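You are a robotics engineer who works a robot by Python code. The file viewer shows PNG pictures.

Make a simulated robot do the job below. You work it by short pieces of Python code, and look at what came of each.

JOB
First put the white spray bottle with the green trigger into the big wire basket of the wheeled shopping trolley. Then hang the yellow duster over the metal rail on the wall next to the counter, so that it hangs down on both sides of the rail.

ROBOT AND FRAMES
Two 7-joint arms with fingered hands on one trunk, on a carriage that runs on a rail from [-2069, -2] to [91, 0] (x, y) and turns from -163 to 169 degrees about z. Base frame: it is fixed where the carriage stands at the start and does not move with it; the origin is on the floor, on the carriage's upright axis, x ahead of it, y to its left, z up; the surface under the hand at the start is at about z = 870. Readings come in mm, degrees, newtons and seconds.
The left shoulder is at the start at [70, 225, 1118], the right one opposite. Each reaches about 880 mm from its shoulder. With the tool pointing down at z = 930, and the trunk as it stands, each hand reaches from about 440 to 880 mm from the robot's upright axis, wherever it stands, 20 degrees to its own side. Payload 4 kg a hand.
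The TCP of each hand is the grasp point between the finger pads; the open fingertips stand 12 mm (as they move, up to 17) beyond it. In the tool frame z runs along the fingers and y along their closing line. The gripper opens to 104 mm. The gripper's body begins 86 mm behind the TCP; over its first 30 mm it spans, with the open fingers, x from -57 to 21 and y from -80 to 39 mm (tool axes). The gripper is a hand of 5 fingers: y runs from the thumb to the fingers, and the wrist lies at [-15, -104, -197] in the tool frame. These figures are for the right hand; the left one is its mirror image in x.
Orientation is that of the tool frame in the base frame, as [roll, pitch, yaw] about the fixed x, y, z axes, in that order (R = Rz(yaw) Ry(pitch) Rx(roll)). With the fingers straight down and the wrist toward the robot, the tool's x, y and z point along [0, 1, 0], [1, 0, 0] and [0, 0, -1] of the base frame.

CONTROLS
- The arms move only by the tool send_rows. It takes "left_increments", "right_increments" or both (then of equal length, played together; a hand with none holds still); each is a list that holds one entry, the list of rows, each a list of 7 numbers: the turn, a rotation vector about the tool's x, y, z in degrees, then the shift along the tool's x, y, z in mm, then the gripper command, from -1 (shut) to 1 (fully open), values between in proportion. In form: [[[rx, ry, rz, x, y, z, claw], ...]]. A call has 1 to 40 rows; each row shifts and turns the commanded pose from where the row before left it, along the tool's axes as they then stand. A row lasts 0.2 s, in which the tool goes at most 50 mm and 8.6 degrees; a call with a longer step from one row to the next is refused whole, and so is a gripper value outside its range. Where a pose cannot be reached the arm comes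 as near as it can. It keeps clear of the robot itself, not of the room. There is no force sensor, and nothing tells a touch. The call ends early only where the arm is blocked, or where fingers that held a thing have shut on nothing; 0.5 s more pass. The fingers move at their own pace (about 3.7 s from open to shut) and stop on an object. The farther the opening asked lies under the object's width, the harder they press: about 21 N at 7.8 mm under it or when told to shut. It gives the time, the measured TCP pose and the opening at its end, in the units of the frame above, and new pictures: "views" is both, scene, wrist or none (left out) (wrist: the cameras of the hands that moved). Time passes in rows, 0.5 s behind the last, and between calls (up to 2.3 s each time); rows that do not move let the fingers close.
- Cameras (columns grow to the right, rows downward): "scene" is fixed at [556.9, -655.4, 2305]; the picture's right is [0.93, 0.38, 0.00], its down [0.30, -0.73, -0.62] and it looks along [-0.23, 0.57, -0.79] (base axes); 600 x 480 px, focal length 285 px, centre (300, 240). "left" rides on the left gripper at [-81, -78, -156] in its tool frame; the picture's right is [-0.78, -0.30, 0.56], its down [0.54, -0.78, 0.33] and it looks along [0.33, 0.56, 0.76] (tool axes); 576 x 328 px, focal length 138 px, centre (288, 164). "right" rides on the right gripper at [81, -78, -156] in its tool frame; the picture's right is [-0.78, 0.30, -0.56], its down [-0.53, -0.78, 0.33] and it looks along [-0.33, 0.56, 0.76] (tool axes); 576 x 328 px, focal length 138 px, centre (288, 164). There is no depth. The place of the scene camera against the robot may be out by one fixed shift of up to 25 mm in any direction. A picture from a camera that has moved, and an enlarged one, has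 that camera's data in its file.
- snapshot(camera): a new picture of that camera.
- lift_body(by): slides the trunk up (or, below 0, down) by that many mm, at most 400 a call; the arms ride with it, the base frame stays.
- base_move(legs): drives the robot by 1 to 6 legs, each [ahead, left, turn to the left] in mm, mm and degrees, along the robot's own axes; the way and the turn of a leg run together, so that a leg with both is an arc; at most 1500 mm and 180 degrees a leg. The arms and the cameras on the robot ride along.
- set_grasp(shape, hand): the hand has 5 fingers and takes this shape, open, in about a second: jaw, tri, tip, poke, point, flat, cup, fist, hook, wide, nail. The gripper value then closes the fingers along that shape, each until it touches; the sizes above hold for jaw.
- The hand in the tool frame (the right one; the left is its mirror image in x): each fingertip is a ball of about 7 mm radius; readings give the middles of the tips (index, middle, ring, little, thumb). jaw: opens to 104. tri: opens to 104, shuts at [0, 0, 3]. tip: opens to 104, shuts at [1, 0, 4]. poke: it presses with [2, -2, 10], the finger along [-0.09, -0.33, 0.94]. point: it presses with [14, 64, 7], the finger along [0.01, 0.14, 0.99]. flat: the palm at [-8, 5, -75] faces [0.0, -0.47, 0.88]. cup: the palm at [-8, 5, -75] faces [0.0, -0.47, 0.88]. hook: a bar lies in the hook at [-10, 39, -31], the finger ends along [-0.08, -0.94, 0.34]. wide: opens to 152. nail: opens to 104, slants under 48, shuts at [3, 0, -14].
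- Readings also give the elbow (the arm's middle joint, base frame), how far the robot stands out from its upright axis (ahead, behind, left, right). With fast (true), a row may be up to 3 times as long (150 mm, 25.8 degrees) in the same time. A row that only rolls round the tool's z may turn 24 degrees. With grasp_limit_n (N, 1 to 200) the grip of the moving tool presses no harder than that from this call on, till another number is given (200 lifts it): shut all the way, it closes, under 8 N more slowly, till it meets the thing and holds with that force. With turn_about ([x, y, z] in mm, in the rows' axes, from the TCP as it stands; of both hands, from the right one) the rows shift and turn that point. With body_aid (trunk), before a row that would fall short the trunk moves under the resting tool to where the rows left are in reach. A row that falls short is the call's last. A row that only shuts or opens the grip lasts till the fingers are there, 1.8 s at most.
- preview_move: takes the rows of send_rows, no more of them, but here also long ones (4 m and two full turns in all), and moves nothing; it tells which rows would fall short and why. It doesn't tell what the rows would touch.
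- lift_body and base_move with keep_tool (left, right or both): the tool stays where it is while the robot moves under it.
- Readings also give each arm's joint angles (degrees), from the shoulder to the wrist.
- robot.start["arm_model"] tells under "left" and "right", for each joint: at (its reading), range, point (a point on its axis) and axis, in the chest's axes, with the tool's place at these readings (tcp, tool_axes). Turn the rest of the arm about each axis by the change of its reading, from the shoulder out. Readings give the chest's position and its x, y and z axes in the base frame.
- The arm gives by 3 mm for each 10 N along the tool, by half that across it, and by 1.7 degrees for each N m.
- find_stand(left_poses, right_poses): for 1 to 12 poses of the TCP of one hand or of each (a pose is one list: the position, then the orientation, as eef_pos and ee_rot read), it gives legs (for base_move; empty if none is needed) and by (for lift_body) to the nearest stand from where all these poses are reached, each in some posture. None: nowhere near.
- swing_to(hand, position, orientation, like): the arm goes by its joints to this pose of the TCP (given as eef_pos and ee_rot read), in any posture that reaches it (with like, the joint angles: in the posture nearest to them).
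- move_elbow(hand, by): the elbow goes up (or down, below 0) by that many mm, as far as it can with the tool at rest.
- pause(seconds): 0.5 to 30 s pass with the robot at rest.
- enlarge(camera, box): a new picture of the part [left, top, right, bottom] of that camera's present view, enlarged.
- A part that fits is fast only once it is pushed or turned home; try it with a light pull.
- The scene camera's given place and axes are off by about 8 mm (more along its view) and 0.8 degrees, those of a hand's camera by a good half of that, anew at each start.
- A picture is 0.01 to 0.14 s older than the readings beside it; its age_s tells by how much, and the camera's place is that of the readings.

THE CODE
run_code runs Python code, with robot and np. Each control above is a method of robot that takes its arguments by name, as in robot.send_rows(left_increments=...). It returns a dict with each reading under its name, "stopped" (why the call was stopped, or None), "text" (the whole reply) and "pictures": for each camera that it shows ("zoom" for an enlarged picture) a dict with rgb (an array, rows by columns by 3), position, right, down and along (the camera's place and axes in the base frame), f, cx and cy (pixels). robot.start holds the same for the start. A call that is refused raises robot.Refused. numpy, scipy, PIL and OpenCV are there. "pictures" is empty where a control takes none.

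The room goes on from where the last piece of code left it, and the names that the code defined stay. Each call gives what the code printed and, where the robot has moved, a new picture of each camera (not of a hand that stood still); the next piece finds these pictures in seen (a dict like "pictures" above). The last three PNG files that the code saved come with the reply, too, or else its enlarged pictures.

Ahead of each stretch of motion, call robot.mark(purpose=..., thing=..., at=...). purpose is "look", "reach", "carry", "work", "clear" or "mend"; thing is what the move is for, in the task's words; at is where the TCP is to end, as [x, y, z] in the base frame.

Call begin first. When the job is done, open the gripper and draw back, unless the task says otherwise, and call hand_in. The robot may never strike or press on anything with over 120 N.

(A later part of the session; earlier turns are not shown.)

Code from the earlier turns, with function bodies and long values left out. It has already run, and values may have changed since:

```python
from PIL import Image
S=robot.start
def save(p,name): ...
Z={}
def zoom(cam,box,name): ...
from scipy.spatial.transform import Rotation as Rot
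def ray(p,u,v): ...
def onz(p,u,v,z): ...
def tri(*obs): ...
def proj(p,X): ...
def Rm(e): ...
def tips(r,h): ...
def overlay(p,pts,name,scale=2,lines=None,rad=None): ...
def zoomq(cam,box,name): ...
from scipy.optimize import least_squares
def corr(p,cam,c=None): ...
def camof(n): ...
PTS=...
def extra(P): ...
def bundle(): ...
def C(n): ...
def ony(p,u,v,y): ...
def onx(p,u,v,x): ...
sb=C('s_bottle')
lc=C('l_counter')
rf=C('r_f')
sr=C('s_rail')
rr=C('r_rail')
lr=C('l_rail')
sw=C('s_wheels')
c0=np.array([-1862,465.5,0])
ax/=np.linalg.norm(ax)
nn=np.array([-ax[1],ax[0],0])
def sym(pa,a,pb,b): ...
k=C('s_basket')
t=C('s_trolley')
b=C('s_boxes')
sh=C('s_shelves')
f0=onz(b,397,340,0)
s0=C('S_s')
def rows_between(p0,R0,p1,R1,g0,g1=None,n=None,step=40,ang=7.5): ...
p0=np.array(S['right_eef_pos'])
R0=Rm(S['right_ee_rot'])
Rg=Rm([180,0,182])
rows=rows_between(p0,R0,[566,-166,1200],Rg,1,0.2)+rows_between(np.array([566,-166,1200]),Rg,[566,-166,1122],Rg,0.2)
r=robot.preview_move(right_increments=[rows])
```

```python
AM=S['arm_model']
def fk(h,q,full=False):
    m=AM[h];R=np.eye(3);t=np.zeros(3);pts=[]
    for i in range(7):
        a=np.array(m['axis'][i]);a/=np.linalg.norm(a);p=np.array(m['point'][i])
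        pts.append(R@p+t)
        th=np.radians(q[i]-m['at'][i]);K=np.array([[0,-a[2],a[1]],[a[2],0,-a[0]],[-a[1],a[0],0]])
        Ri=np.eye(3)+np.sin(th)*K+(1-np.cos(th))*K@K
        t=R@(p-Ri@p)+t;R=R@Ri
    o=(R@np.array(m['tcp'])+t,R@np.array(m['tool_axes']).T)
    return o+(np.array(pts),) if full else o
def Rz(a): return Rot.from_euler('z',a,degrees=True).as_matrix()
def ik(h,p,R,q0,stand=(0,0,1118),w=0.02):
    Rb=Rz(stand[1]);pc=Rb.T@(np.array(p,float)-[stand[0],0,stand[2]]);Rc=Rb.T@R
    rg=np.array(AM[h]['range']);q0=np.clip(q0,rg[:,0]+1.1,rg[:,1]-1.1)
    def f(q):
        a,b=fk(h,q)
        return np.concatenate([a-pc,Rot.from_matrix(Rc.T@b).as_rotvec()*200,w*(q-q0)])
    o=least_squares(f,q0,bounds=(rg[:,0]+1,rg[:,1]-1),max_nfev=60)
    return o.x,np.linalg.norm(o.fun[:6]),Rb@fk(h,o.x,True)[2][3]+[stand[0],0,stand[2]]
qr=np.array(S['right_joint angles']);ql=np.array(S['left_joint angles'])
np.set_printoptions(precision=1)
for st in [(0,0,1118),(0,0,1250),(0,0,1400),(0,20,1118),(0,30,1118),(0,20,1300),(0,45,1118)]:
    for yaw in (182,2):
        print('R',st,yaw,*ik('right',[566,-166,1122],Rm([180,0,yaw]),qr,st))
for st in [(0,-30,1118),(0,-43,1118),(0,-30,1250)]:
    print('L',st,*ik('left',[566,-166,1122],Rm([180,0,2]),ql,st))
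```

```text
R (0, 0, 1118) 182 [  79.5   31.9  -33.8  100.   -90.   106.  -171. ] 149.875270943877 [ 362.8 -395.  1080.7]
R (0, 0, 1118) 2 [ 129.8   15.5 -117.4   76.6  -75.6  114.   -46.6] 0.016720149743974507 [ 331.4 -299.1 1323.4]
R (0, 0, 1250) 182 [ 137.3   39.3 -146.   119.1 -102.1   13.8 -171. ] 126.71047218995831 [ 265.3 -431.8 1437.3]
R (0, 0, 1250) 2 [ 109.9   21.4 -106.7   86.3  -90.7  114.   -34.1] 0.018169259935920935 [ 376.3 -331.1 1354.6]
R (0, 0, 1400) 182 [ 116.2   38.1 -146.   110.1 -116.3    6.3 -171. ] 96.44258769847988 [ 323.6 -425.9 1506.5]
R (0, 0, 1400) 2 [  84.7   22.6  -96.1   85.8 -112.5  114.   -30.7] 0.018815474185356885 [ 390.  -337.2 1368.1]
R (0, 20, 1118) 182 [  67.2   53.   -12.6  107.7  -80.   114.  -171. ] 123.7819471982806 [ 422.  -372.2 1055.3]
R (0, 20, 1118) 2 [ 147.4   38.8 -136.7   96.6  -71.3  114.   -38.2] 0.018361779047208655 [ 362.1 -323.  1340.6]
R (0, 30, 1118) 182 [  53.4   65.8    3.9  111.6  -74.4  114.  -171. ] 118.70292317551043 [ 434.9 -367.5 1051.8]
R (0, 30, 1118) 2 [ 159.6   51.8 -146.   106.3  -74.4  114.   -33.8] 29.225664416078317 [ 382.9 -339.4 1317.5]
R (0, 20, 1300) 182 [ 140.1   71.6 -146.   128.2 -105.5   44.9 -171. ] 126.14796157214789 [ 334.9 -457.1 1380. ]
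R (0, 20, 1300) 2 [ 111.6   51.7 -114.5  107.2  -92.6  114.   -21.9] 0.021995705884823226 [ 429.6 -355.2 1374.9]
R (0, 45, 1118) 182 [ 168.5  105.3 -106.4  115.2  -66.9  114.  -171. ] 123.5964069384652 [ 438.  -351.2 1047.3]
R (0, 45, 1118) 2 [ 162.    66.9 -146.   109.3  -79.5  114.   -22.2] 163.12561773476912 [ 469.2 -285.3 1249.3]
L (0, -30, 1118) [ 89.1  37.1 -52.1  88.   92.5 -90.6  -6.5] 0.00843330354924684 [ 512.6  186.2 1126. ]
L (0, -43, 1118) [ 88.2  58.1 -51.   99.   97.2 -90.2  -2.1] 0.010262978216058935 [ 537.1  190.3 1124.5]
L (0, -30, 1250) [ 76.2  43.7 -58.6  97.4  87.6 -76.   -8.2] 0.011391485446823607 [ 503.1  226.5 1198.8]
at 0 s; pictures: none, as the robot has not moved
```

```python
k2=C('s_basket2')
def tl_(X): return np.array([(X-c0)@ax,(X-c0)@nn,X[2]])
for sp in [[(111,228),(160,174),(215,182),(166,238)],[(177,248),(224,194),(278,204),(232,259)],[(278,247),(318,198),(375,202),(338,254)],[(362,246),(423,197),(468,218),(407,268)]]:
    print([tl_(onz(k2,*uv,522))[:2] for uv in sp])
for X in [(-1732,330,490),(-1772,630,490),(-1325,405,490),(-1360,665,490)]: print(tl_(np.array(X)))
q0=np.array([89.1,37.1,-52.1,88.,92.5,-90.6,-6.5])
for st in [(-1400,90,1118),(-1400,90,1000),(-1600,60,1118),(-1700,45,1118),(-1200,110,1118),(-1500,75,1118)]:
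    for X in [(-1600,590,1150),(-1600,590,745),(-1560,400,745)]:
        print(st,X,*ik('left',X,Rm([180,0,186]),q0,st))
```

```text
[array([171.2, -49. ]), array([169.8,  35.1]), array([234.4,  38.4]), array([236.4, -48.1])]
[array([256.7, -58.2]), array([254.9,  24.6]), array([319.5,  25.1]), array([322. , -58.4])]
[array([357.8, -31.4]), array([355.1,  43.4]), array([417.1,  52.6]), array([424.3, -25.4])]
[array([441.7,  -9. ]), array([462.1,  71.6]), array([525.7,  54.8]), array([505.2, -26.1])]
[ 110.9 -151.5  490. ]
[111.  151.1 490. ]
[ 524.2 -131.2  490. ]
[524.  131.2 490. ]
(-1400, 90, 1118) (-1600, 590, 1150) [  96.1   38.2  -57.3   95.3   64.3 -106.2   51.6] 0.010312046449166034 [-1821.9   344.9  1158.1]
(-1400, 90, 1118) (-1600, 590, 745) [ 44.   41.1 -58.5 101.   26.1 -73.1  59.1] 0.022366651656913386 [-1835.7   263.1   932.8]
(-1400, 90, 1118) (-1560, 400, 745) [ 29.4  48.4 -65.2 134.7  10.1 -90.3  77.8] 0.0288832753528755 [-1867.3   194.6   913.7]
(-1400, 90, 1000) (-1600, 590, 1150) [ 112.    30.9  -59.4   77.1   68.6 -110.9   43.5] 0.00790805874222858 [-1784.6   345.   1122.1]
(-1400, 90, 1000) (-1600, 590, 745) [ 57.5  44.2 -58.2 108.3  38.4 -84.9  58.7] 0.018313777767891084 [-1849.8   291.2   871.6]
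(-1400, 90, 1000) (-1560, 400, 745) [  48.7   47.6  -60.9  143.    32.9 -106.1   79.6] 6.341587133036517 [-1864.1   258.5   847.4]
(-1600, 60, 1118) (-1600, 590, 1150) [ 113.    54.3  -76.7  108.8   74.2 -114.    80.2] 0.020035823611368204 [-1891.5   474.7  1205.7]
(-1600, 60, 1118) (-1600, 590, 745) [ 38.1  54.  -58.8 114.7  22.  -88.7  89.3] 0.025564582273590337 [-1919.1   426.8   956. ]
(-1600, 60, 1118) (-1560, 400, 745) [  48.2   41.8  -89.   135.1   17.6 -114.   120.5] 0.053477079743111014 [-1843.8   451.4   940.5]
(-1700, 45, 1118) (-1600, 590, 1150) [ 128.4   59.3  -95.5  109.6   79.  -114.    90.1] 0.026342956645110684 [-1902.7   514.7  1234.6]
(-1700, 45, 1118) (-1600, 590, 745) [ 38.3  59.4 -60.1 115.5  25.1 -93.2 101.8] 0.026324154454282312 [-1922.6   497.1   976.7]
(-1700, 45, 1118) (-1560, 400, 745) [  61.6   40.3  -99.   130.4   33.2 -114.   140.9] 0.04945986772741403 [-1786.3   521.7   986. ]
(-1200, 110, 1118) (-1600, 590, 1150) [ 98.6  28.1 -61.2  67.3  69.1 -89.   21.1] 0.005720127614067013 [-1674.8   224.5  1173.7]
(-1200, 110, 1118) (-1600, 590, 745) [ 55.8  31.2 -62.4  73.6  44.6 -55.1  26.6] 0.0160131298841804 [-1673.2   171.9   957.1]
(-1200, 110, 1118) (-1560, 400, 745) [ 34.4  54.  -56.1 117.8  31.6 -63.3  46. ] 0.025931991193007393 [-1729.1    19.8   948.4]
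(-1500, 75, 1118) (-1600, 590, 1150) [  98.9   46.1  -59.7  104.4   66.5 -114.    65.9] 0.013407165561794039 [-1861.1   421.5  1166.4]
(-1500, 75, 1118) (-1600, 590, 745) [ 39.7  48.3 -58.  110.2  22.3 -81.6  75. ] 0.024417698255999123 [-1892.1   343.8   941.2]
(-1500, 75, 1118) (-1560, 400, 745) [  29.    44.1  -69.6  137.2    5.  -105.4   92.4] 0.02870785718815191 [-1881.    310.    896.6]
at 0 s; pictures: none, as the robot has not moved
```

```python
from scipy.spatial.transform import Slerp
LAST=S
def upd(r,show=True):
    global LAST
    LAST=r
    if show:
        print('stopped:',r['stopped'])
        for k in r:
            if k.startswith('left_') and 'fingert' not in k or k in('robot x, y, heading','chest position','time_s','right_eef_pos'): print(' ',k,r[k])
    return r
def pose(h,r=None):
    r=r or LAST
    return np.array(r[h+'_eef_pos'],float),Rm(r[h+'_ee_rot'])
def G(w): return float(np.clip(w/52-1,-1,1))
def path(h,wps,g0,step=40,ang=7.0,blend=30,ease=True,start=None):
    """wps: list of (pos,R,g). Smooth path with rounded corners; returns rows and poses"""
    p0,R0=start or pose(h)
    Ps=[p0]+[np.array(w[0],float) for w in wps];Rs=[R0]+[w[1] for w in wps];gs=[g0]+[w[2] for w in wps]
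    L=[max(np.linalg.norm(Ps[i+1]-Ps[i])/step,np.degrees(Rot.from_matrix(Rs[i].T@Rs[i+1]).magnitude())/ang,1e-3) for i in range(len(wps))]
    s=np.concatenate([[0],np.cumsum(L)]);T=s[-1];Ps=np.array(Ps);sl=Slerp(s,Rot.from_matrix(Rs))
    def at(x):
        w=min(blend/step,x,T-x);xs=np.clip(x+np.linspace(-w,w,15),0,T)
        return np.array([np.interp(xs,s,Ps[:,j]).mean() for j in range(3)]),sl(xs).mean().as_matrix(),float(np.interp(x,s,gs))
    n=int(np.ceil(T+(1.6 if ease else 0)));v=np.ones(n)
    if ease and n>=4: v[0]=v[-1]=.4;v[1]=v[-2]=.8
    xs=np.clip(np.cumsum(v)/v.sum()*T,0,T)
    rows=[];poses=[];p,R=p0,R0
    for x in xs:
        p1,R1,g=at(x)
        rows.append([float(a) for a in [*np.degrees(Rot.from_matrix(R.T@R1).as_rotvec()),*(R.T@(p1-p)),g]]);p,R=p1,R1;poses.append((p,R))
    return rows,poses
def prev(h,rows):
    r=robot.preview_move(**{h+'_increments':[rows]});print(r['text'].split('\n')[0]);return r
def ok(h,rows):
    r=prev(h,rows);return not str(r.get(h+' hand would fall short','')).startswith('row')
def send(h,rows,**kw):
    return upd(robot.send_rows(**{h+'_increments':[rows]},**kw))
robot.mark(purpose='reach',thing='white spray bottle with the green trigger',at=[569,-166,1121])
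upd(robot.base_move(legs=[[0,0,-32]]))
Rg=Rm([180,0,2])
rows,_=path('left',[([568,-166,1190],Rg,G(66))],1)
if ok('left',rows): send('left',rows)
```

```text
stopped: None
  time_s 2.1
  left_eef_pos [574.8, -44.3, 1282.8]
  left_ee_rot [-180.0, 0.1, 57.9]
  left_grip_width 103.6
  left_shape jaw
  left_joint angles [115.1, 45.3, -56.9, 89.8, 80.8, -114.2, 40.1]
  left_elbow [489.7, 229.2, 1231.6]
  right_eef_pos [406.0, -473.5, 1269.4]
  robot x, y, heading [3.9, 3.1, -32.1]
  chest position [0.4, 1.6, 1117.9]
every row is in reach
stopped: None
  time_s 4.6
  left_eef_pos [566.2, -166.4, 1189.9]
  left_ee_rot [-179.7, 0.0, 2.1]
  left_grip_width 66.0
  left_shape jaw
  left_joint angles [102.7, 38.7, -60.5, 81.4, 100.8, -91.8, -6.6]
  left_elbow [510.6, 180.6, 1186.5]
  right_eef_pos [404.1, -476.5, 1267.8]
  robot x, y, heading [3.8, 3.2, -32.1]
  chest position [0.5, -0.3, 1116.5]
at 5 s; pictures: scene, right, left
```

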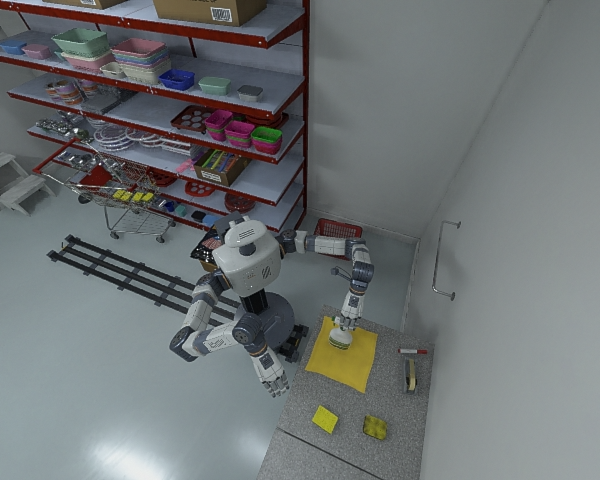

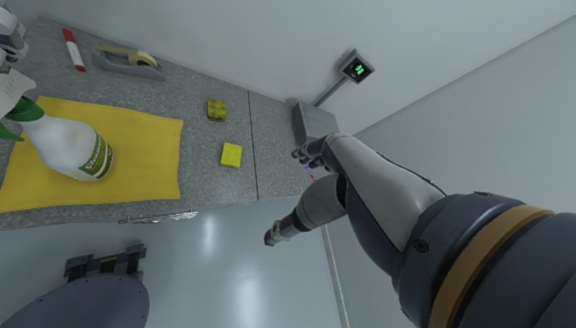

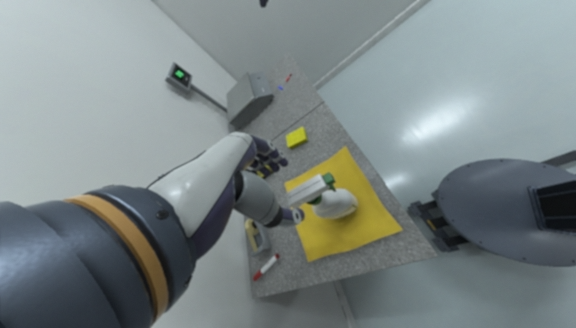

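```python
def box(x0,x1,y0,y1,z0,z1):
    a=[(x0,y0),(x1,y0),(x1,y1),(x0,y1),(x0,y0)]
    return [[(x,y,z) for x,y in a] for z in (z0,z1)]+[[(x,y,z0),(x,y,z1)] for x,y in a]
hb=box(527,602,-179,-153,1108,1141)
zoomq('left',[240,140,380,240],'l_a');overlay(C('l_a'),tips(LAST,'left'),'o1',lines=hb,rad=7)
zoomq('right',[0,50,140,200],'r_a');overlay(C('r_a'),tips(LAST,'left'),'o2',lines=hb,rad=7)
zoomq('scene',[310,295,380,355],'s_a');overlay(C('s_a'),tips(LAST,'left'),'o3',lines=hb,rad=7)
print(tips(LAST,'left'))
```

```text
[[ 562.3 -206.7 1185.9]
 [ 578.8 -205.4 1185.9]
 [ 594.5 -206.5 1189.4]
 [ 610.5 -208.1 1201.6]
 [ 565.  -126.8 1187.4]]
at 5 s; pictures: o1.png, o2.png, o3.png
```

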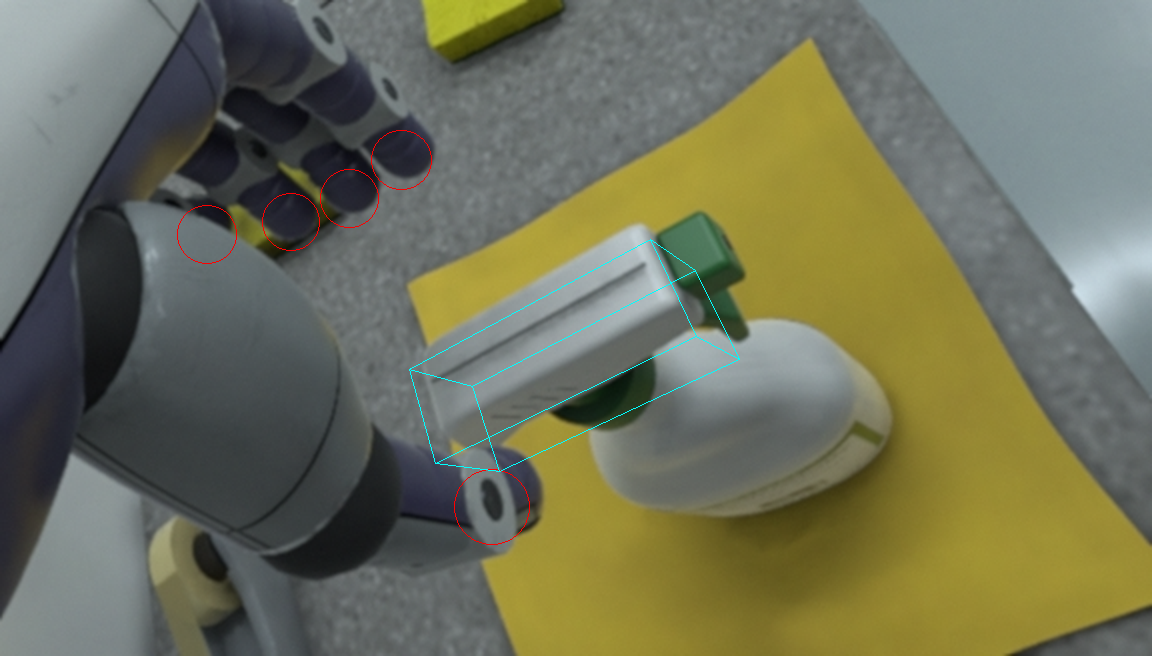

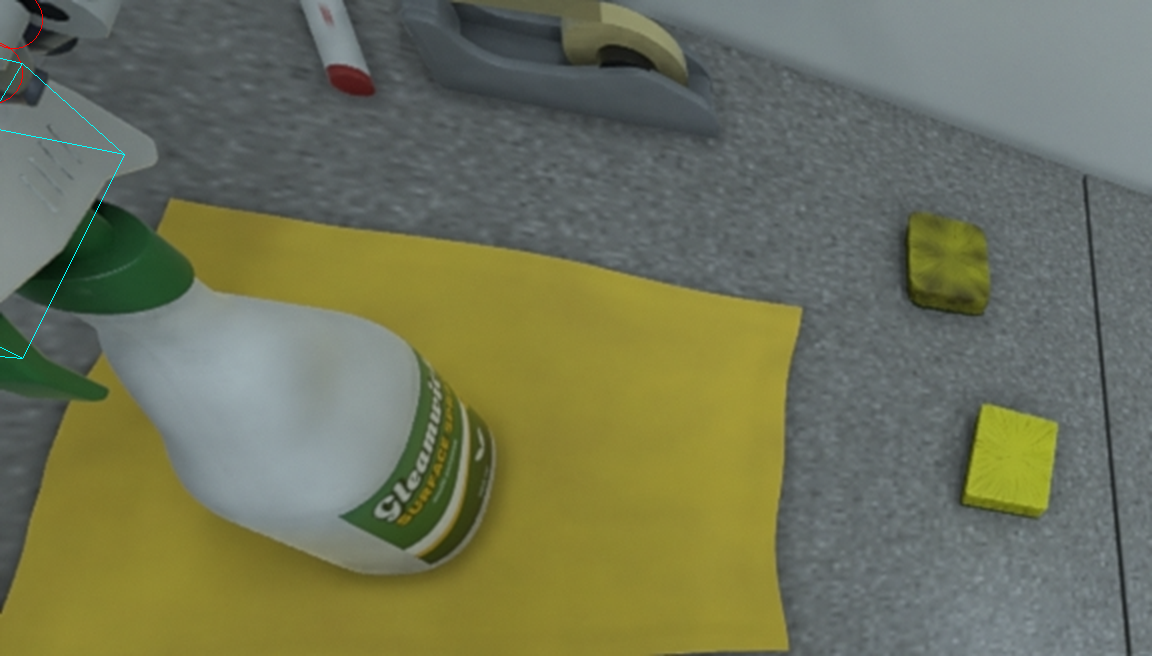

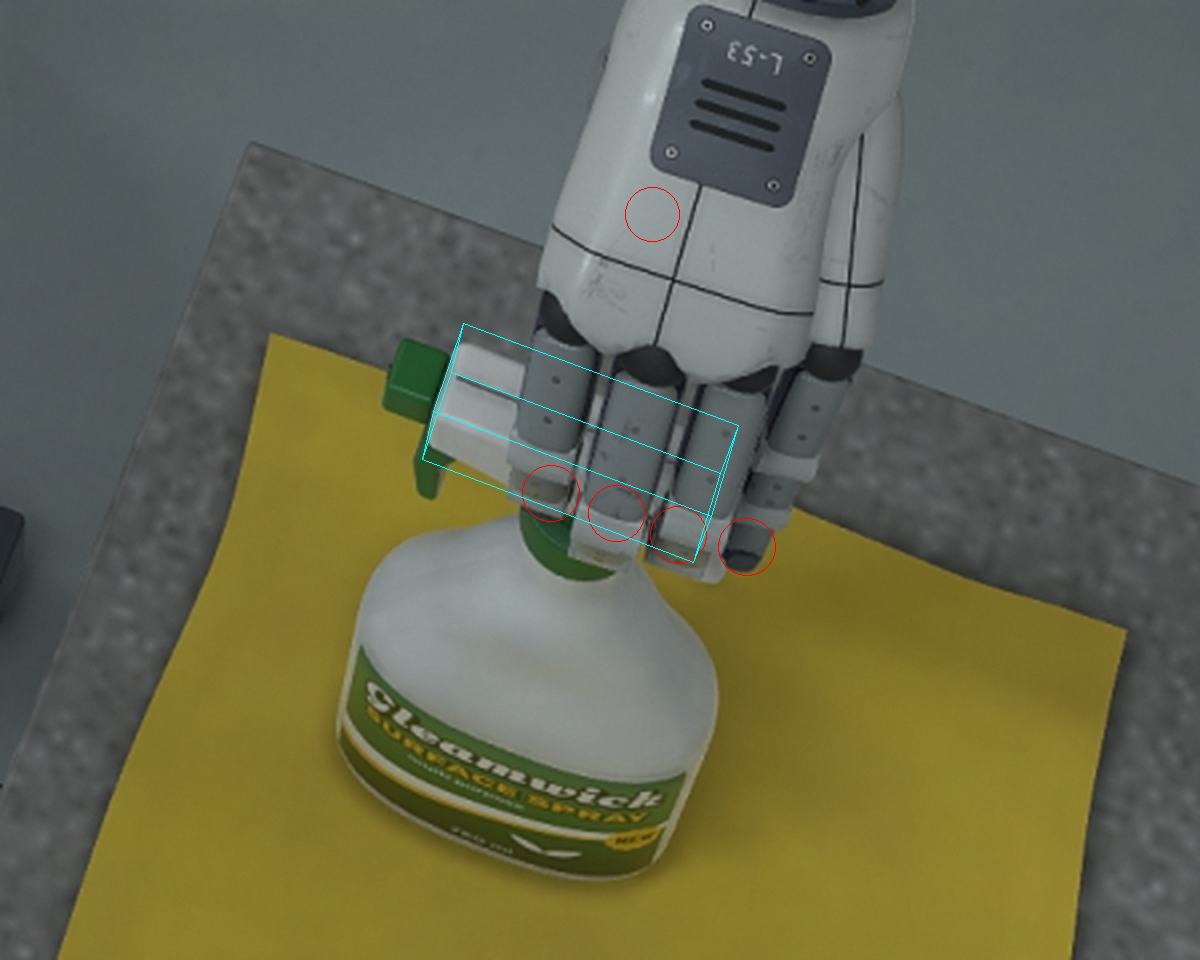

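```python
PTS['hf'].append(('l_a',323,132));PTS['hr'].append(('l_a',222,185.5))
PTS['d3']+=[('l_a',204,143),('r_a',401,154)];PTS['d4']+=[('l_a',405.5,19.5),('r_a',394,325)];PTS['d2'].append(('r_a',85.5,99.5))
P=bundle()
for k_ in ['hf','hr','d1','d2','d3','d4','fl','bend']: print(k_,P[k_])
yc=(P['hf'][1]+P['hr'][1])/2
assert abs(yc+169)<3
tgt=[568,yc,1125]
rows,_=path('left',[(tgt,Rm([180,0,1.5]),G(48))],G(66),step=25)
rows+= [[0,0,0,0,0,0,-1.0]]*2
send('left',rows)
print(LAST['left_fingertips'])
zoomq('left',[220,120,380,250],'l_b');overlay(C('l_b'),[],'o1')
```

```text
rms 0.5355186137075156 max 3.1721519729381606
scene [-0.7 -0.2  0.4 13.4  8.   2.6]
right [ 0.2  0.1 -0.3  0.1  1.5  3.4]
left [-0.3  0.3 -0.3  1.   3.4 -2.8]
hf [ 529.2 -170.5 1145.6]
hr [ 592.6 -171.3 1140.9]
d1 [457.6 -65.5 874.1]
d2 [738.3 -58.  873.6]
d3 [ 740.6 -342.8  874.8]
d4 [ 458.9 -349.8  874.7]
fl [1006.1  180.7 1053.7]
bend [ 924.7  188.1 1049.2]
stopped: None
  time_s 8.1
  left_eef_pos [566.8, -170.9, 1124.9]
  left_ee_rot [179.6, 0.1, 1.4]
  left_grip_width 17.2
  left_shape jaw
  left_joint angles [95.5, 42.9, -62.3, 88.9, 99.2, -84.4, -7.0]
  left_elbow [514.2, 200.0, 1153.6]
  right_eef_pos [404.1, -476.5, 1267.8]
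  robot x, y, heading [3.8, 3.2, -32.1]
  chest position [-0.4, 0.2, 1118.2]
[[-6.4, 15.3, 4.1], [11.0, 15.5, 3.2], [28.3, 14.7, 1.0], [42.7, 12.3, -11.6], [0.6, -18.8, 2.3]]
at 8 s; pictures: scene, left, o1.png
```

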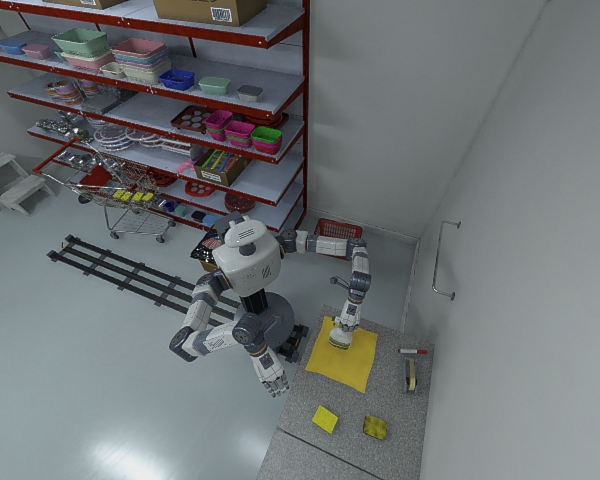

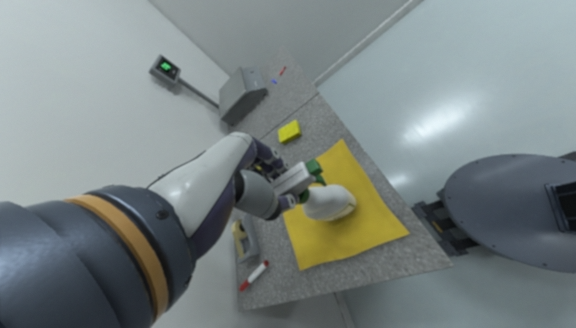

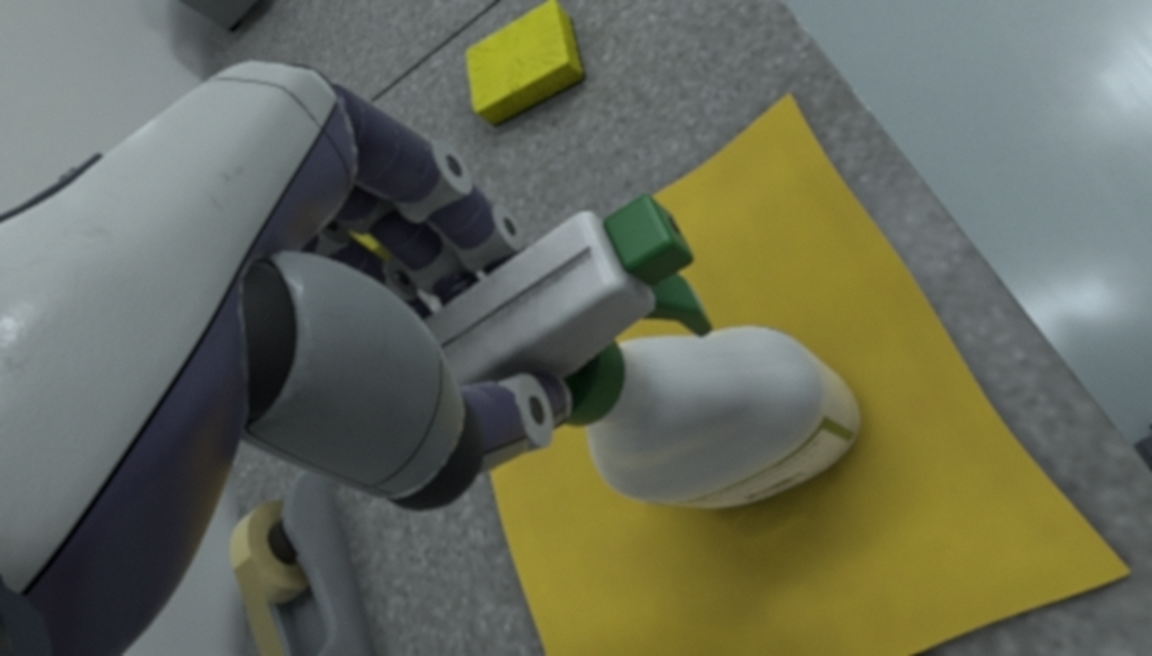

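```python
robot.mark(purpose='carry',thing='white spray bottle with the green trigger',at=[-1600,590,745])
GRIP_Z=LAST['left_eef_pos'][2]
p,R=pose('left');hd=LAST['robot x, y, heading'][2]
pc=Rz(hd)@np.array([530,185,1185.])
rows,_=path('left',[(p+[0,0,45],R,-1),(pc,Rm([180,0,hd+96]),-1)],-1,step=22,ang=6,blend=15)
if ok('left',rows): send('left',rows)
zoomq('left',[220,120,380,250],'l_c');overlay(C('l_c'),[],'o1')
```

```text
every row is in reach
stopped: None
  time_s 12.2
  left_eef_pos [548.1, -127.1, 1184.8]
  left_ee_rot [-179.9, -0.3, 63.8]
  left_grip_width 16.2
  left_shape jaw
  left_joint angles [112.0, 42.6, -70.7, 102.6, 79.2, -104.4, 61.4]
  left_elbow [498.2, 207.1, 1223.3]
  right_eef_pos [405.8, -475.7, 1268.8]
  robot x, y, heading [3.8, 3.2, -32.1]
  chest position [1.1, 0.1, 1117.5]
at 12 s; pictures: scene, left, o1.png
```

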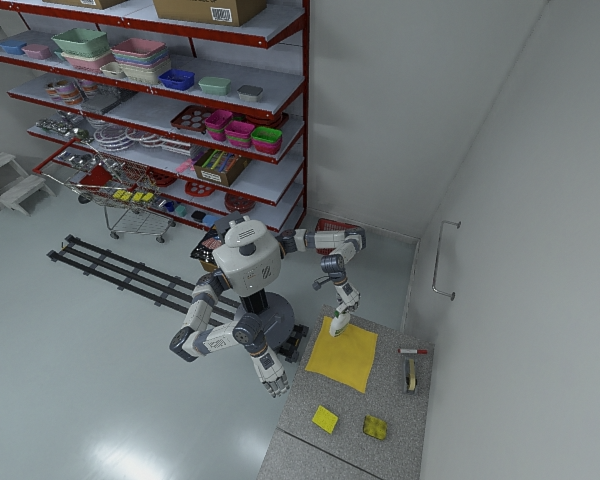

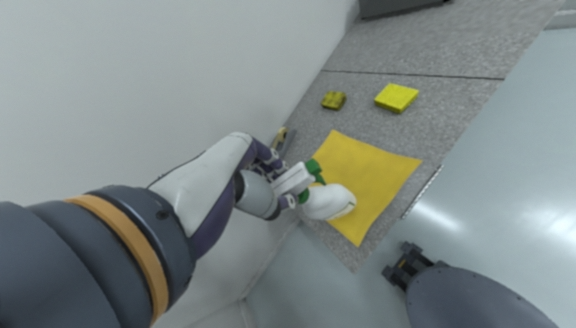

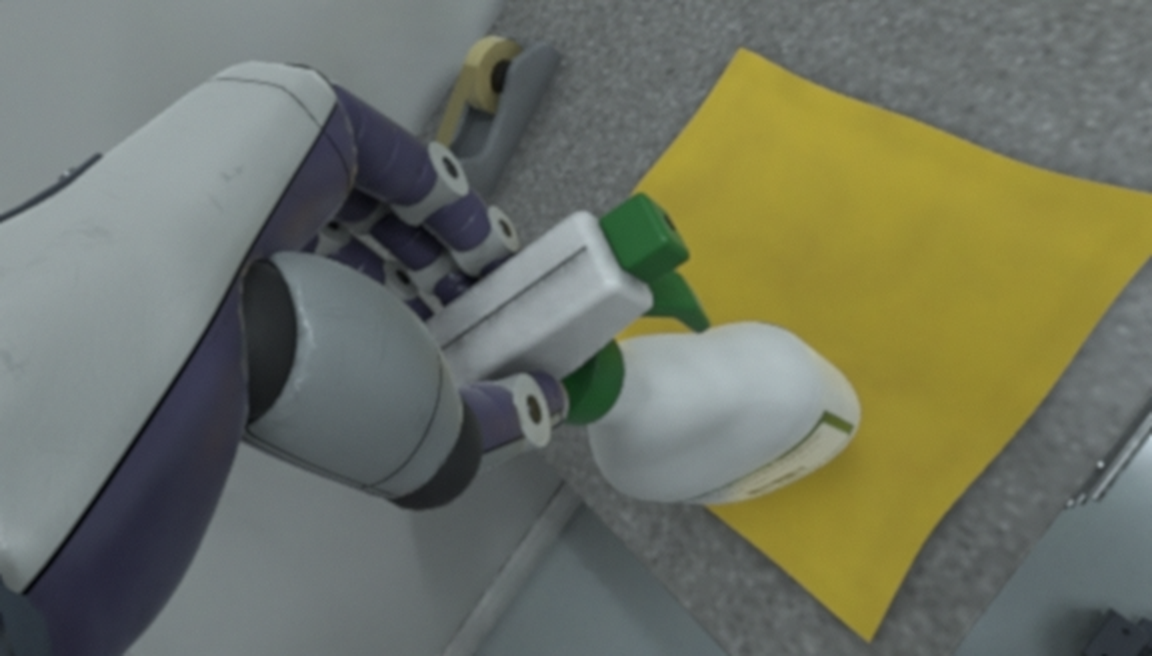

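```python
upd(robot.base_move(legs=[[0,0,90-hd]]))
for c in ('scene','right','left'):
    Z[c[0]+'_t']=robot.snapshot(camera=c)['pictures'][c]
L=[[(x,y,z) for x in np.linspace(-204,-1500,30)] for y,z in [(812,1755),(834,1383),(810,1048),(740,697)]]
def front(p,L): return [[X for X in l if (np.array(X)-p['position'])@p['along']>30] for l in L]
def ov(n,name,pts=[],lines=[],**k):
    p=C(n);overlay(p,pts,name,lines=[l for l in front(p,lines) if len(l)>1],**k)
ov('r_t','o1',lines=L);ov('l_t','o2',lines=L)
```

```text
stopped: None
  time_s 17.9
  left_eef_pos [-189.9, 529.3, 1185.0]
  left_ee_rot [-179.9, -0.3, -173.4]
  left_grip_width 16.3
  left_shape jaw
  left_joint angles [112.0, 42.6, -70.7, 102.6, 79.2, -104.4, 61.4]
  left_elbow [-443.2, 306.8, 1222.3]
  right_eef_pos [180.6, 598.2, 1267.8]
  robot x, y, heading [-0.1, 1.7, 90.5]
  chest position [-0.1, 0.9, 1119.8]
at 18 s; pictures: scene, right, left, o1.png, o2.png
```

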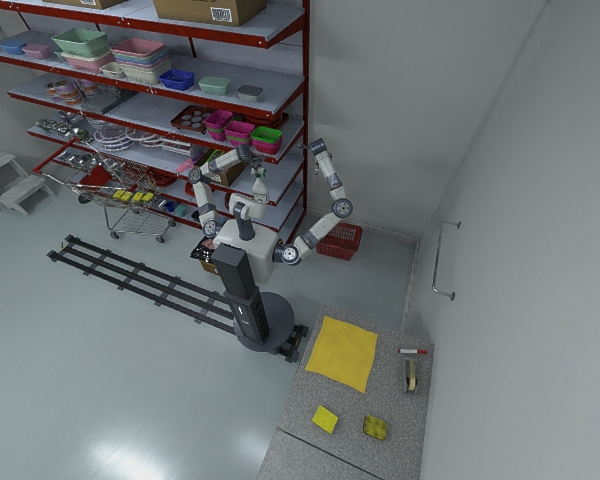

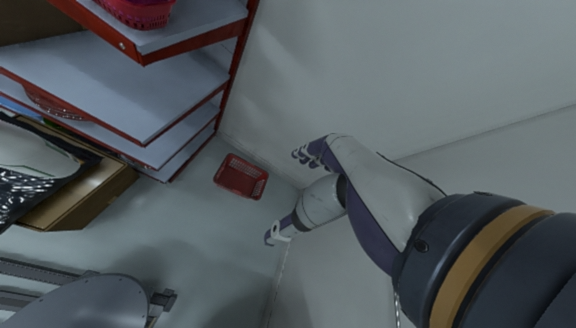

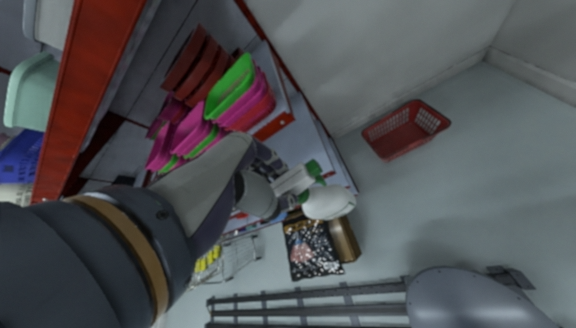

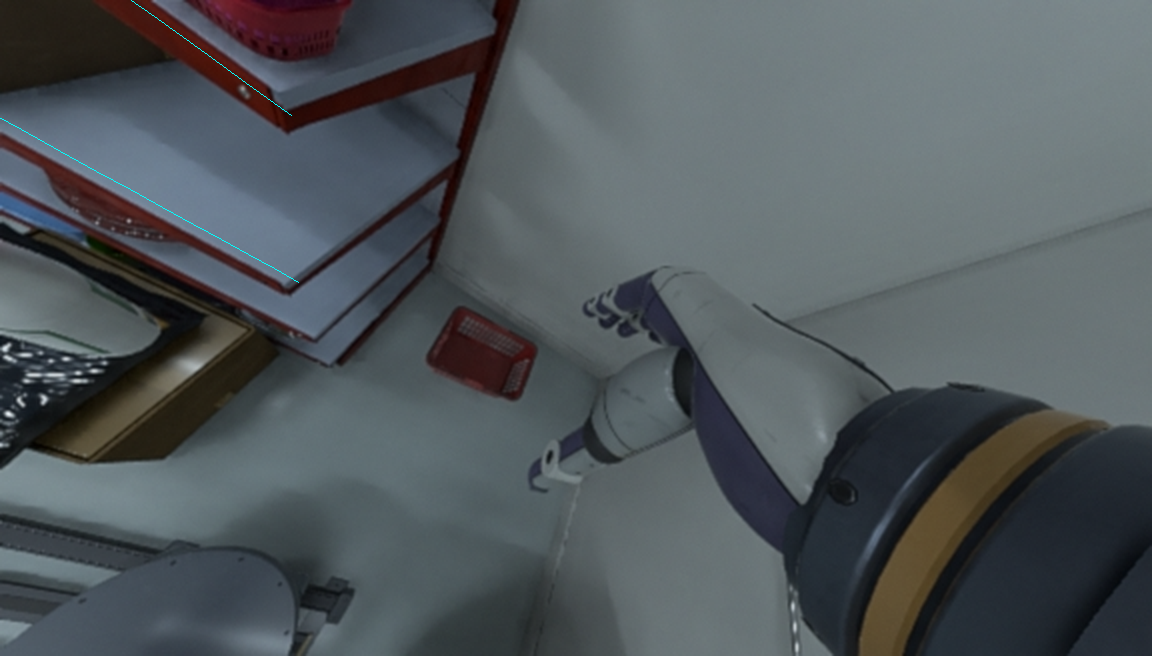

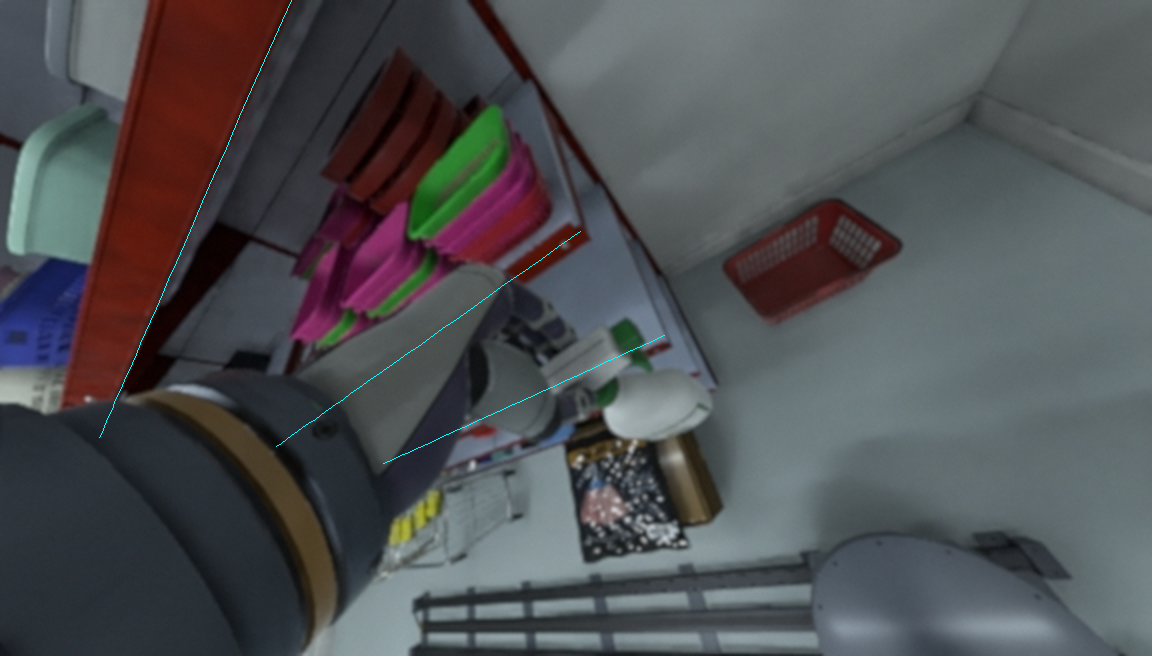

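```python
bg,e=tri((C('l_t'),292.5,280),(C('s_boxes'),108,340));bg2=onz(C('l_t'),344.5,273.5,bg[2]);print(bg,e,bg2)
print('disc',[onz(C('l_t'),u/2,v/2,150) for u,v in [(811,600),(830,555),(880,533),(960,548)]])
if min(bg[1],bg2[1])>255:
    upd(robot.base_move(legs=[[12,1350,0]]))
```

```text
[-829.8  256.4  289.6] [3.3, 3.3] [-448.8  255.8  289.6]
disc [array([-209.6,   82.8,  150. ]), array([-113.1,  173.4,  150. ]), array([ 20.3, 208.3, 150. ]), array([147.2, 163.8, 150. ])]
stopped: None
  time_s 24.8
  left_eef_pos [-1541.5, 526.0, 1184.6]
  left_ee_rot [-179.9, -0.3, -173.2]
  left_grip_width 16.2
  left_shape jaw
  left_joint angles [112.0, 42.6, -70.7, 102.6, 79.2, -104.4, 61.4]
  left_elbow [-1797.0, 301.5, 1222.8]
  right_eef_pos [-1171.9, 598.0, 1267.3]
  robot x, y, heading [-1353.4, -1.9, 91.0]
  chest position [-1350.7, -1.3, 1118.2]
at 25 s; pictures: scene, right, left
```

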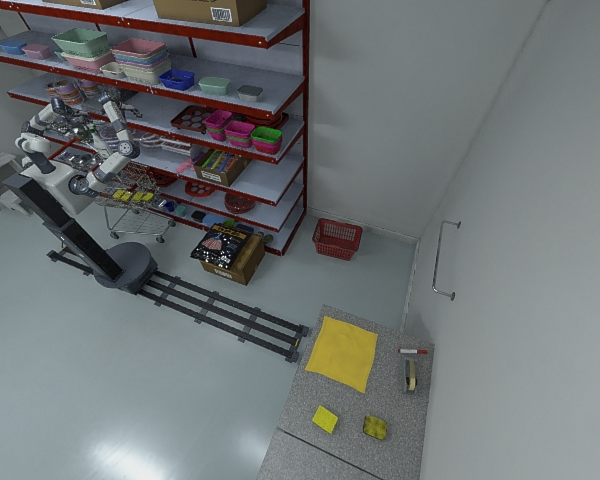

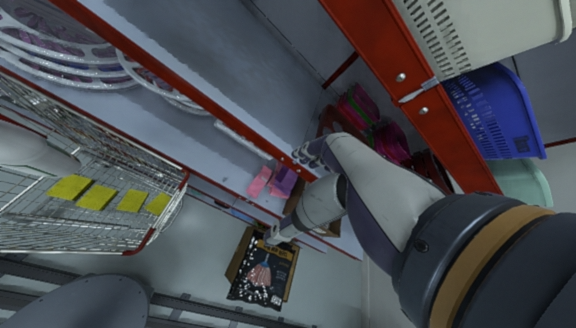

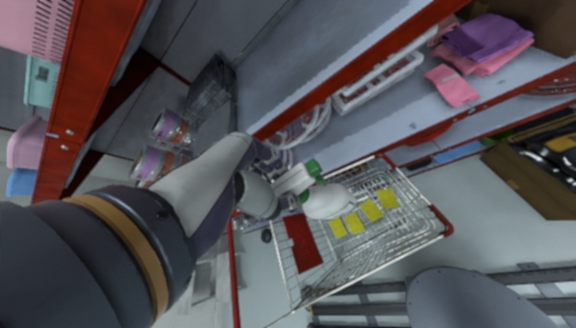

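```python
zoomq('left',[270,145,460,290],'l_k');ov('l_k','o1')
zoomq('right',[0,120,200,260],'r_k');ov('r_k','o2')
zoomq('left',[315,170,430,245],'l_k2');ov('l_k2','o3')
```

```text
at 25 s; pictures: o1.png, o2.png, o3.png
```

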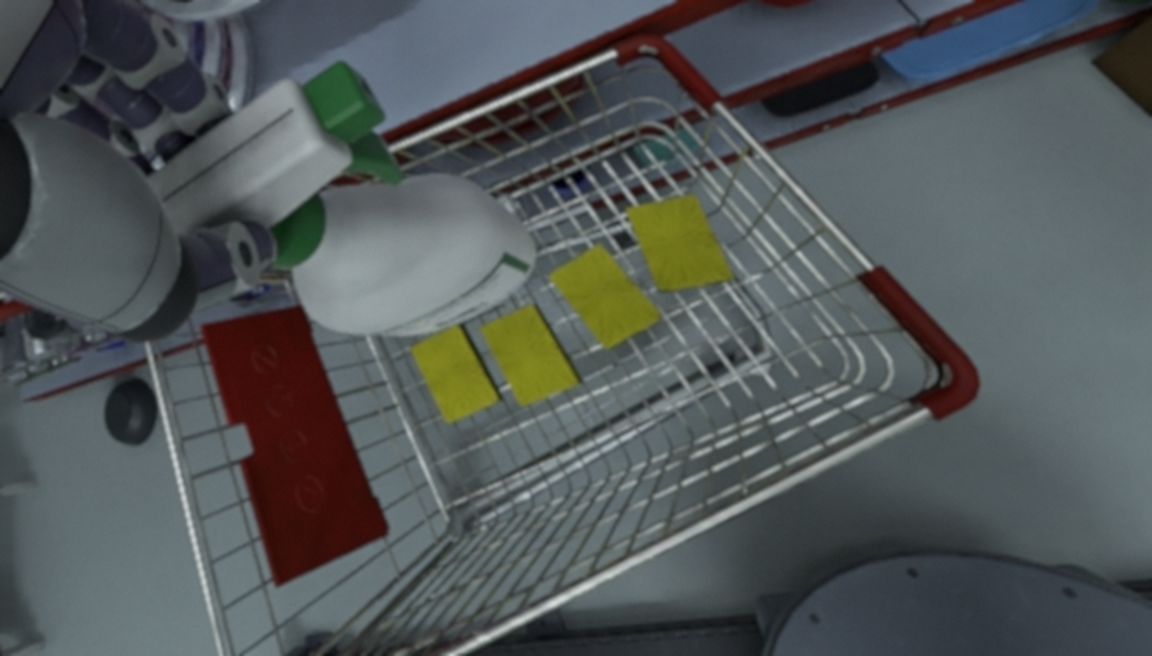

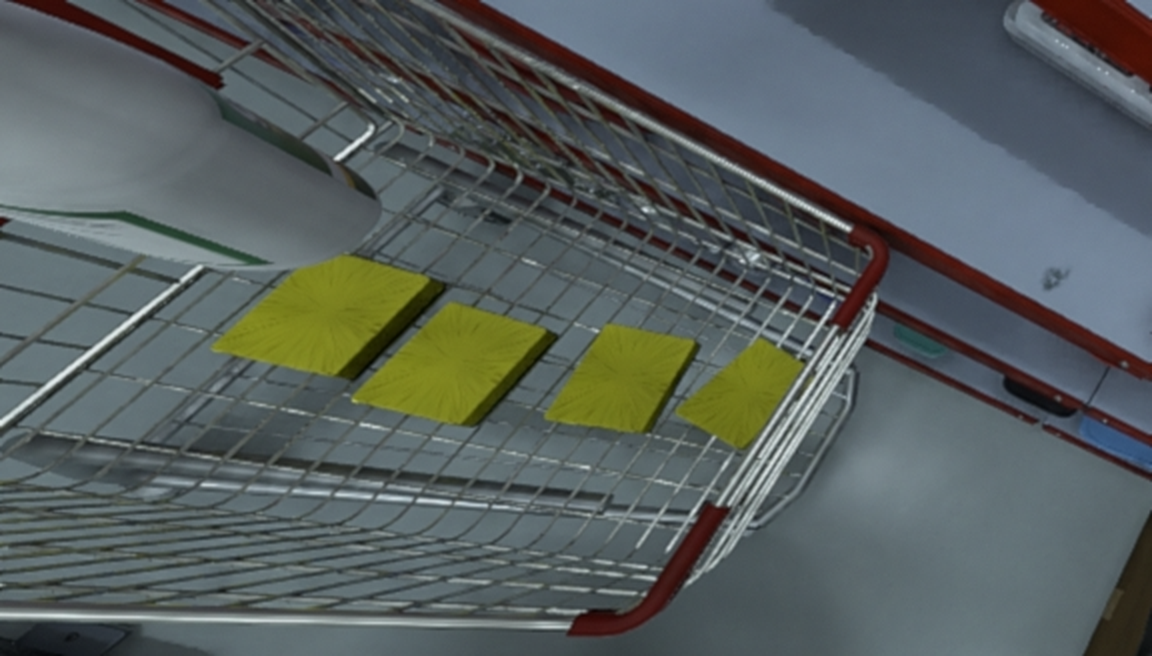

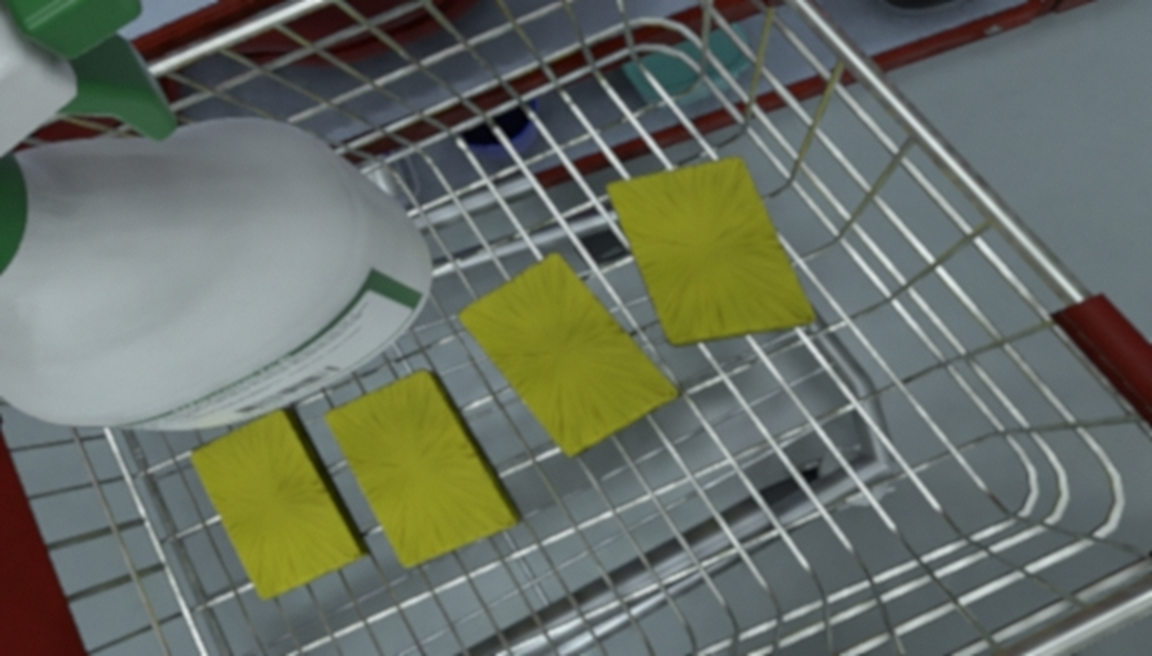

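```python
def o2(n,u,v): return (n,u/2,v/2)
NEW={'s1nl':[o2('l_k2',263,599),o2('r_k',213,348),('s_basket2',111,228)],
's2nl':[o2('l_k2',405,568),o2('r_k',352,400),('s_basket2',177,248)],
's2fl':[o2('l_k2',326,413),o2('r_k',448,302),('s_basket2',224,194)],
's2fr':[o2('l_k2',427,368),o2('r_k',549,330),('s_basket2',278,204)],
's3nl':[o2('l_k2',569,458),o2('r_k',545,417),('s_basket2',278,247)],
's3fl':[o2('l_k2',458,315),o2('r_k',606,324),('s_basket2',318,198)],
's3fr':[o2('l_k2',557,251),o2('r_k',696,341),('s_basket2',375,202)],
's3nr':[o2('l_k2',680,394),o2('r_k',646,433),('s_basket2',338,254)],
's4nl':[o2('l_k2',671,346),o2('r_k',676,412),('s_basket2',362,246)],
's4fl':[o2('l_k2',607,186),o2('r_k',760,338),('s_basket2',423,197)],
'bn1':[o2('l_k',928,407),o2('r_k',570,627),('s_basket2',230,170)],
'bn2':[o2('l_k',871,274),o2('r_k',716,508),('s_basket2',310,118)],
'bf2':[o2('l_k',713,103),o2('r_k',840,326),('s_basket2',392,30)],
}
PTS.update(NEW);P=bundle()
for k_ in NEW: print(k_,P[k_],tri(*[(C(n),u,v) for n,u,v in NEW[k_][:2]]),tl_(P[k_]))
import cv2
def ortho(n,z,x0,x1,y0,y1,s=2,grid=50):
    p=C(n);xs=np.arange(x0,x1,1/s);ys=np.arange(y1,y0,-1/s);X,Y=np.meshgrid(xs,ys)
    D=np.stack([X,Y,np.full_like(X,z)],-1)-p['position'];zz=D@p['along']
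    u=p['cx']+p['f']*(D@p['right'])/zz-.5;v=p['cy']+p['f']*(D@p['down'])/zz-.5
    im=cv2.remap(p['rgb'],u.astype('f4'),v.astype('f4'),cv2.INTER_CUBIC)
    for x in range(int(np.ceil(x0/grid))*grid,x1,grid):
        cv2.putText(im,str(x),(int((x-x0)*s)-20,12),0,.4,(255,255,0))
        for y in range(int(np.ceil(y0/grid))*grid,y1,grid):
            cv2.drawMarker(im,(int((x-x0)*s),int((y1-y)*s)),(0,255,255),0,7)
            cv2.putText(im,str(y),(0,int((y1-y)*s)),0,.4,(255,255,0))
    return im
Image.fromarray(ortho('l_k',490,-1820,-1270,280,720)).save('o1.png')
Image.fromarray(ortho('r_k',490,-1820,-1270,280,720)).save('o2.png')
```

```text
rms 0.5495497770124763 max 3.636165690618143
scene [-0.7 -0.2  0.4 13.5  7.9  4.7]
right [ 0.1 -0.1 -0.2  1.2  1.3  4.2]
left [-0.1  0.4 -0.4  0.5  4.3 -1.3]
s1nl [-1707.2   446.2   507.7] (array([-1707.3,   446.2,   507.7]), [0.5, 0.5]) [150.9 -39.7 507.7]
s2nl [-1620.9   445.2   508.1] (array([-1622.2,   444.8,   504.6]), [0.2, 0.2]) [236.3 -52.  508.1]
s2fl [-1631.4   532.2   512.1] (array([-1628. ,   532.1,   522.2]), [0.2, 0.2]) [237.5  35.5 512.1]
s2fr [-1565.4   541.5   509. ] (array([-1565.5,   541.7,   507.8]), [0.0, 0.0]) [304.1  36.  509. ]
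s3nl [-1514.1   479.4   513.5] (array([-1516. ,   478.8,   505.2]), [0.9, 0.9]) [346.6 -32.4 513.5]
s3fl [-1537.3   564.2   507.5] (array([-1536.4,   563.9,   511.7]), [0.1, 0.1]) [335.   54.7 507.5]
s3fr [-1472.    581.1   509.5] (array([-1471.9,   581.2,   509. ]), [0.2, 0.2]) [401.8  62.9 509.5]
s3nr [-1449.2   495.5   509.6] (array([-1450.5,   495.1,   492.6]), [0.1, 0.1]) [413.1 -25.  509.6]
s4nl [-1442.2   519.2   505.2] (array([-1443.1,   519.2,   496.5]), [0.6, 0.6]) [423.2  -2.5 505.2]
s4fl [-1432.    607.    506.9] (array([-1432. ,   607.3,   504.3]), [0.1, 0.1]) [445.   83.2 506.9]
bn1 [-1349.4   398.1   756.1] (array([-1348.7,   400.3,   764.5]), [1.4, 1.4]) [ 499.2 -134.8  756.1]
bn2 [-1329.7   476.9   752.1] (array([-1329.7,   476.6,   749.6]), [0.4, 0.4]) [529.2 -59.3 752.1]
bf2 [-1347.1   616.7   748.9] (array([-1346.8,   617.2,   746.1]), [0.7, 0.7]) [530.4  81.6 748.9]
at 25 s; pictures: o1.png, o2.png
```

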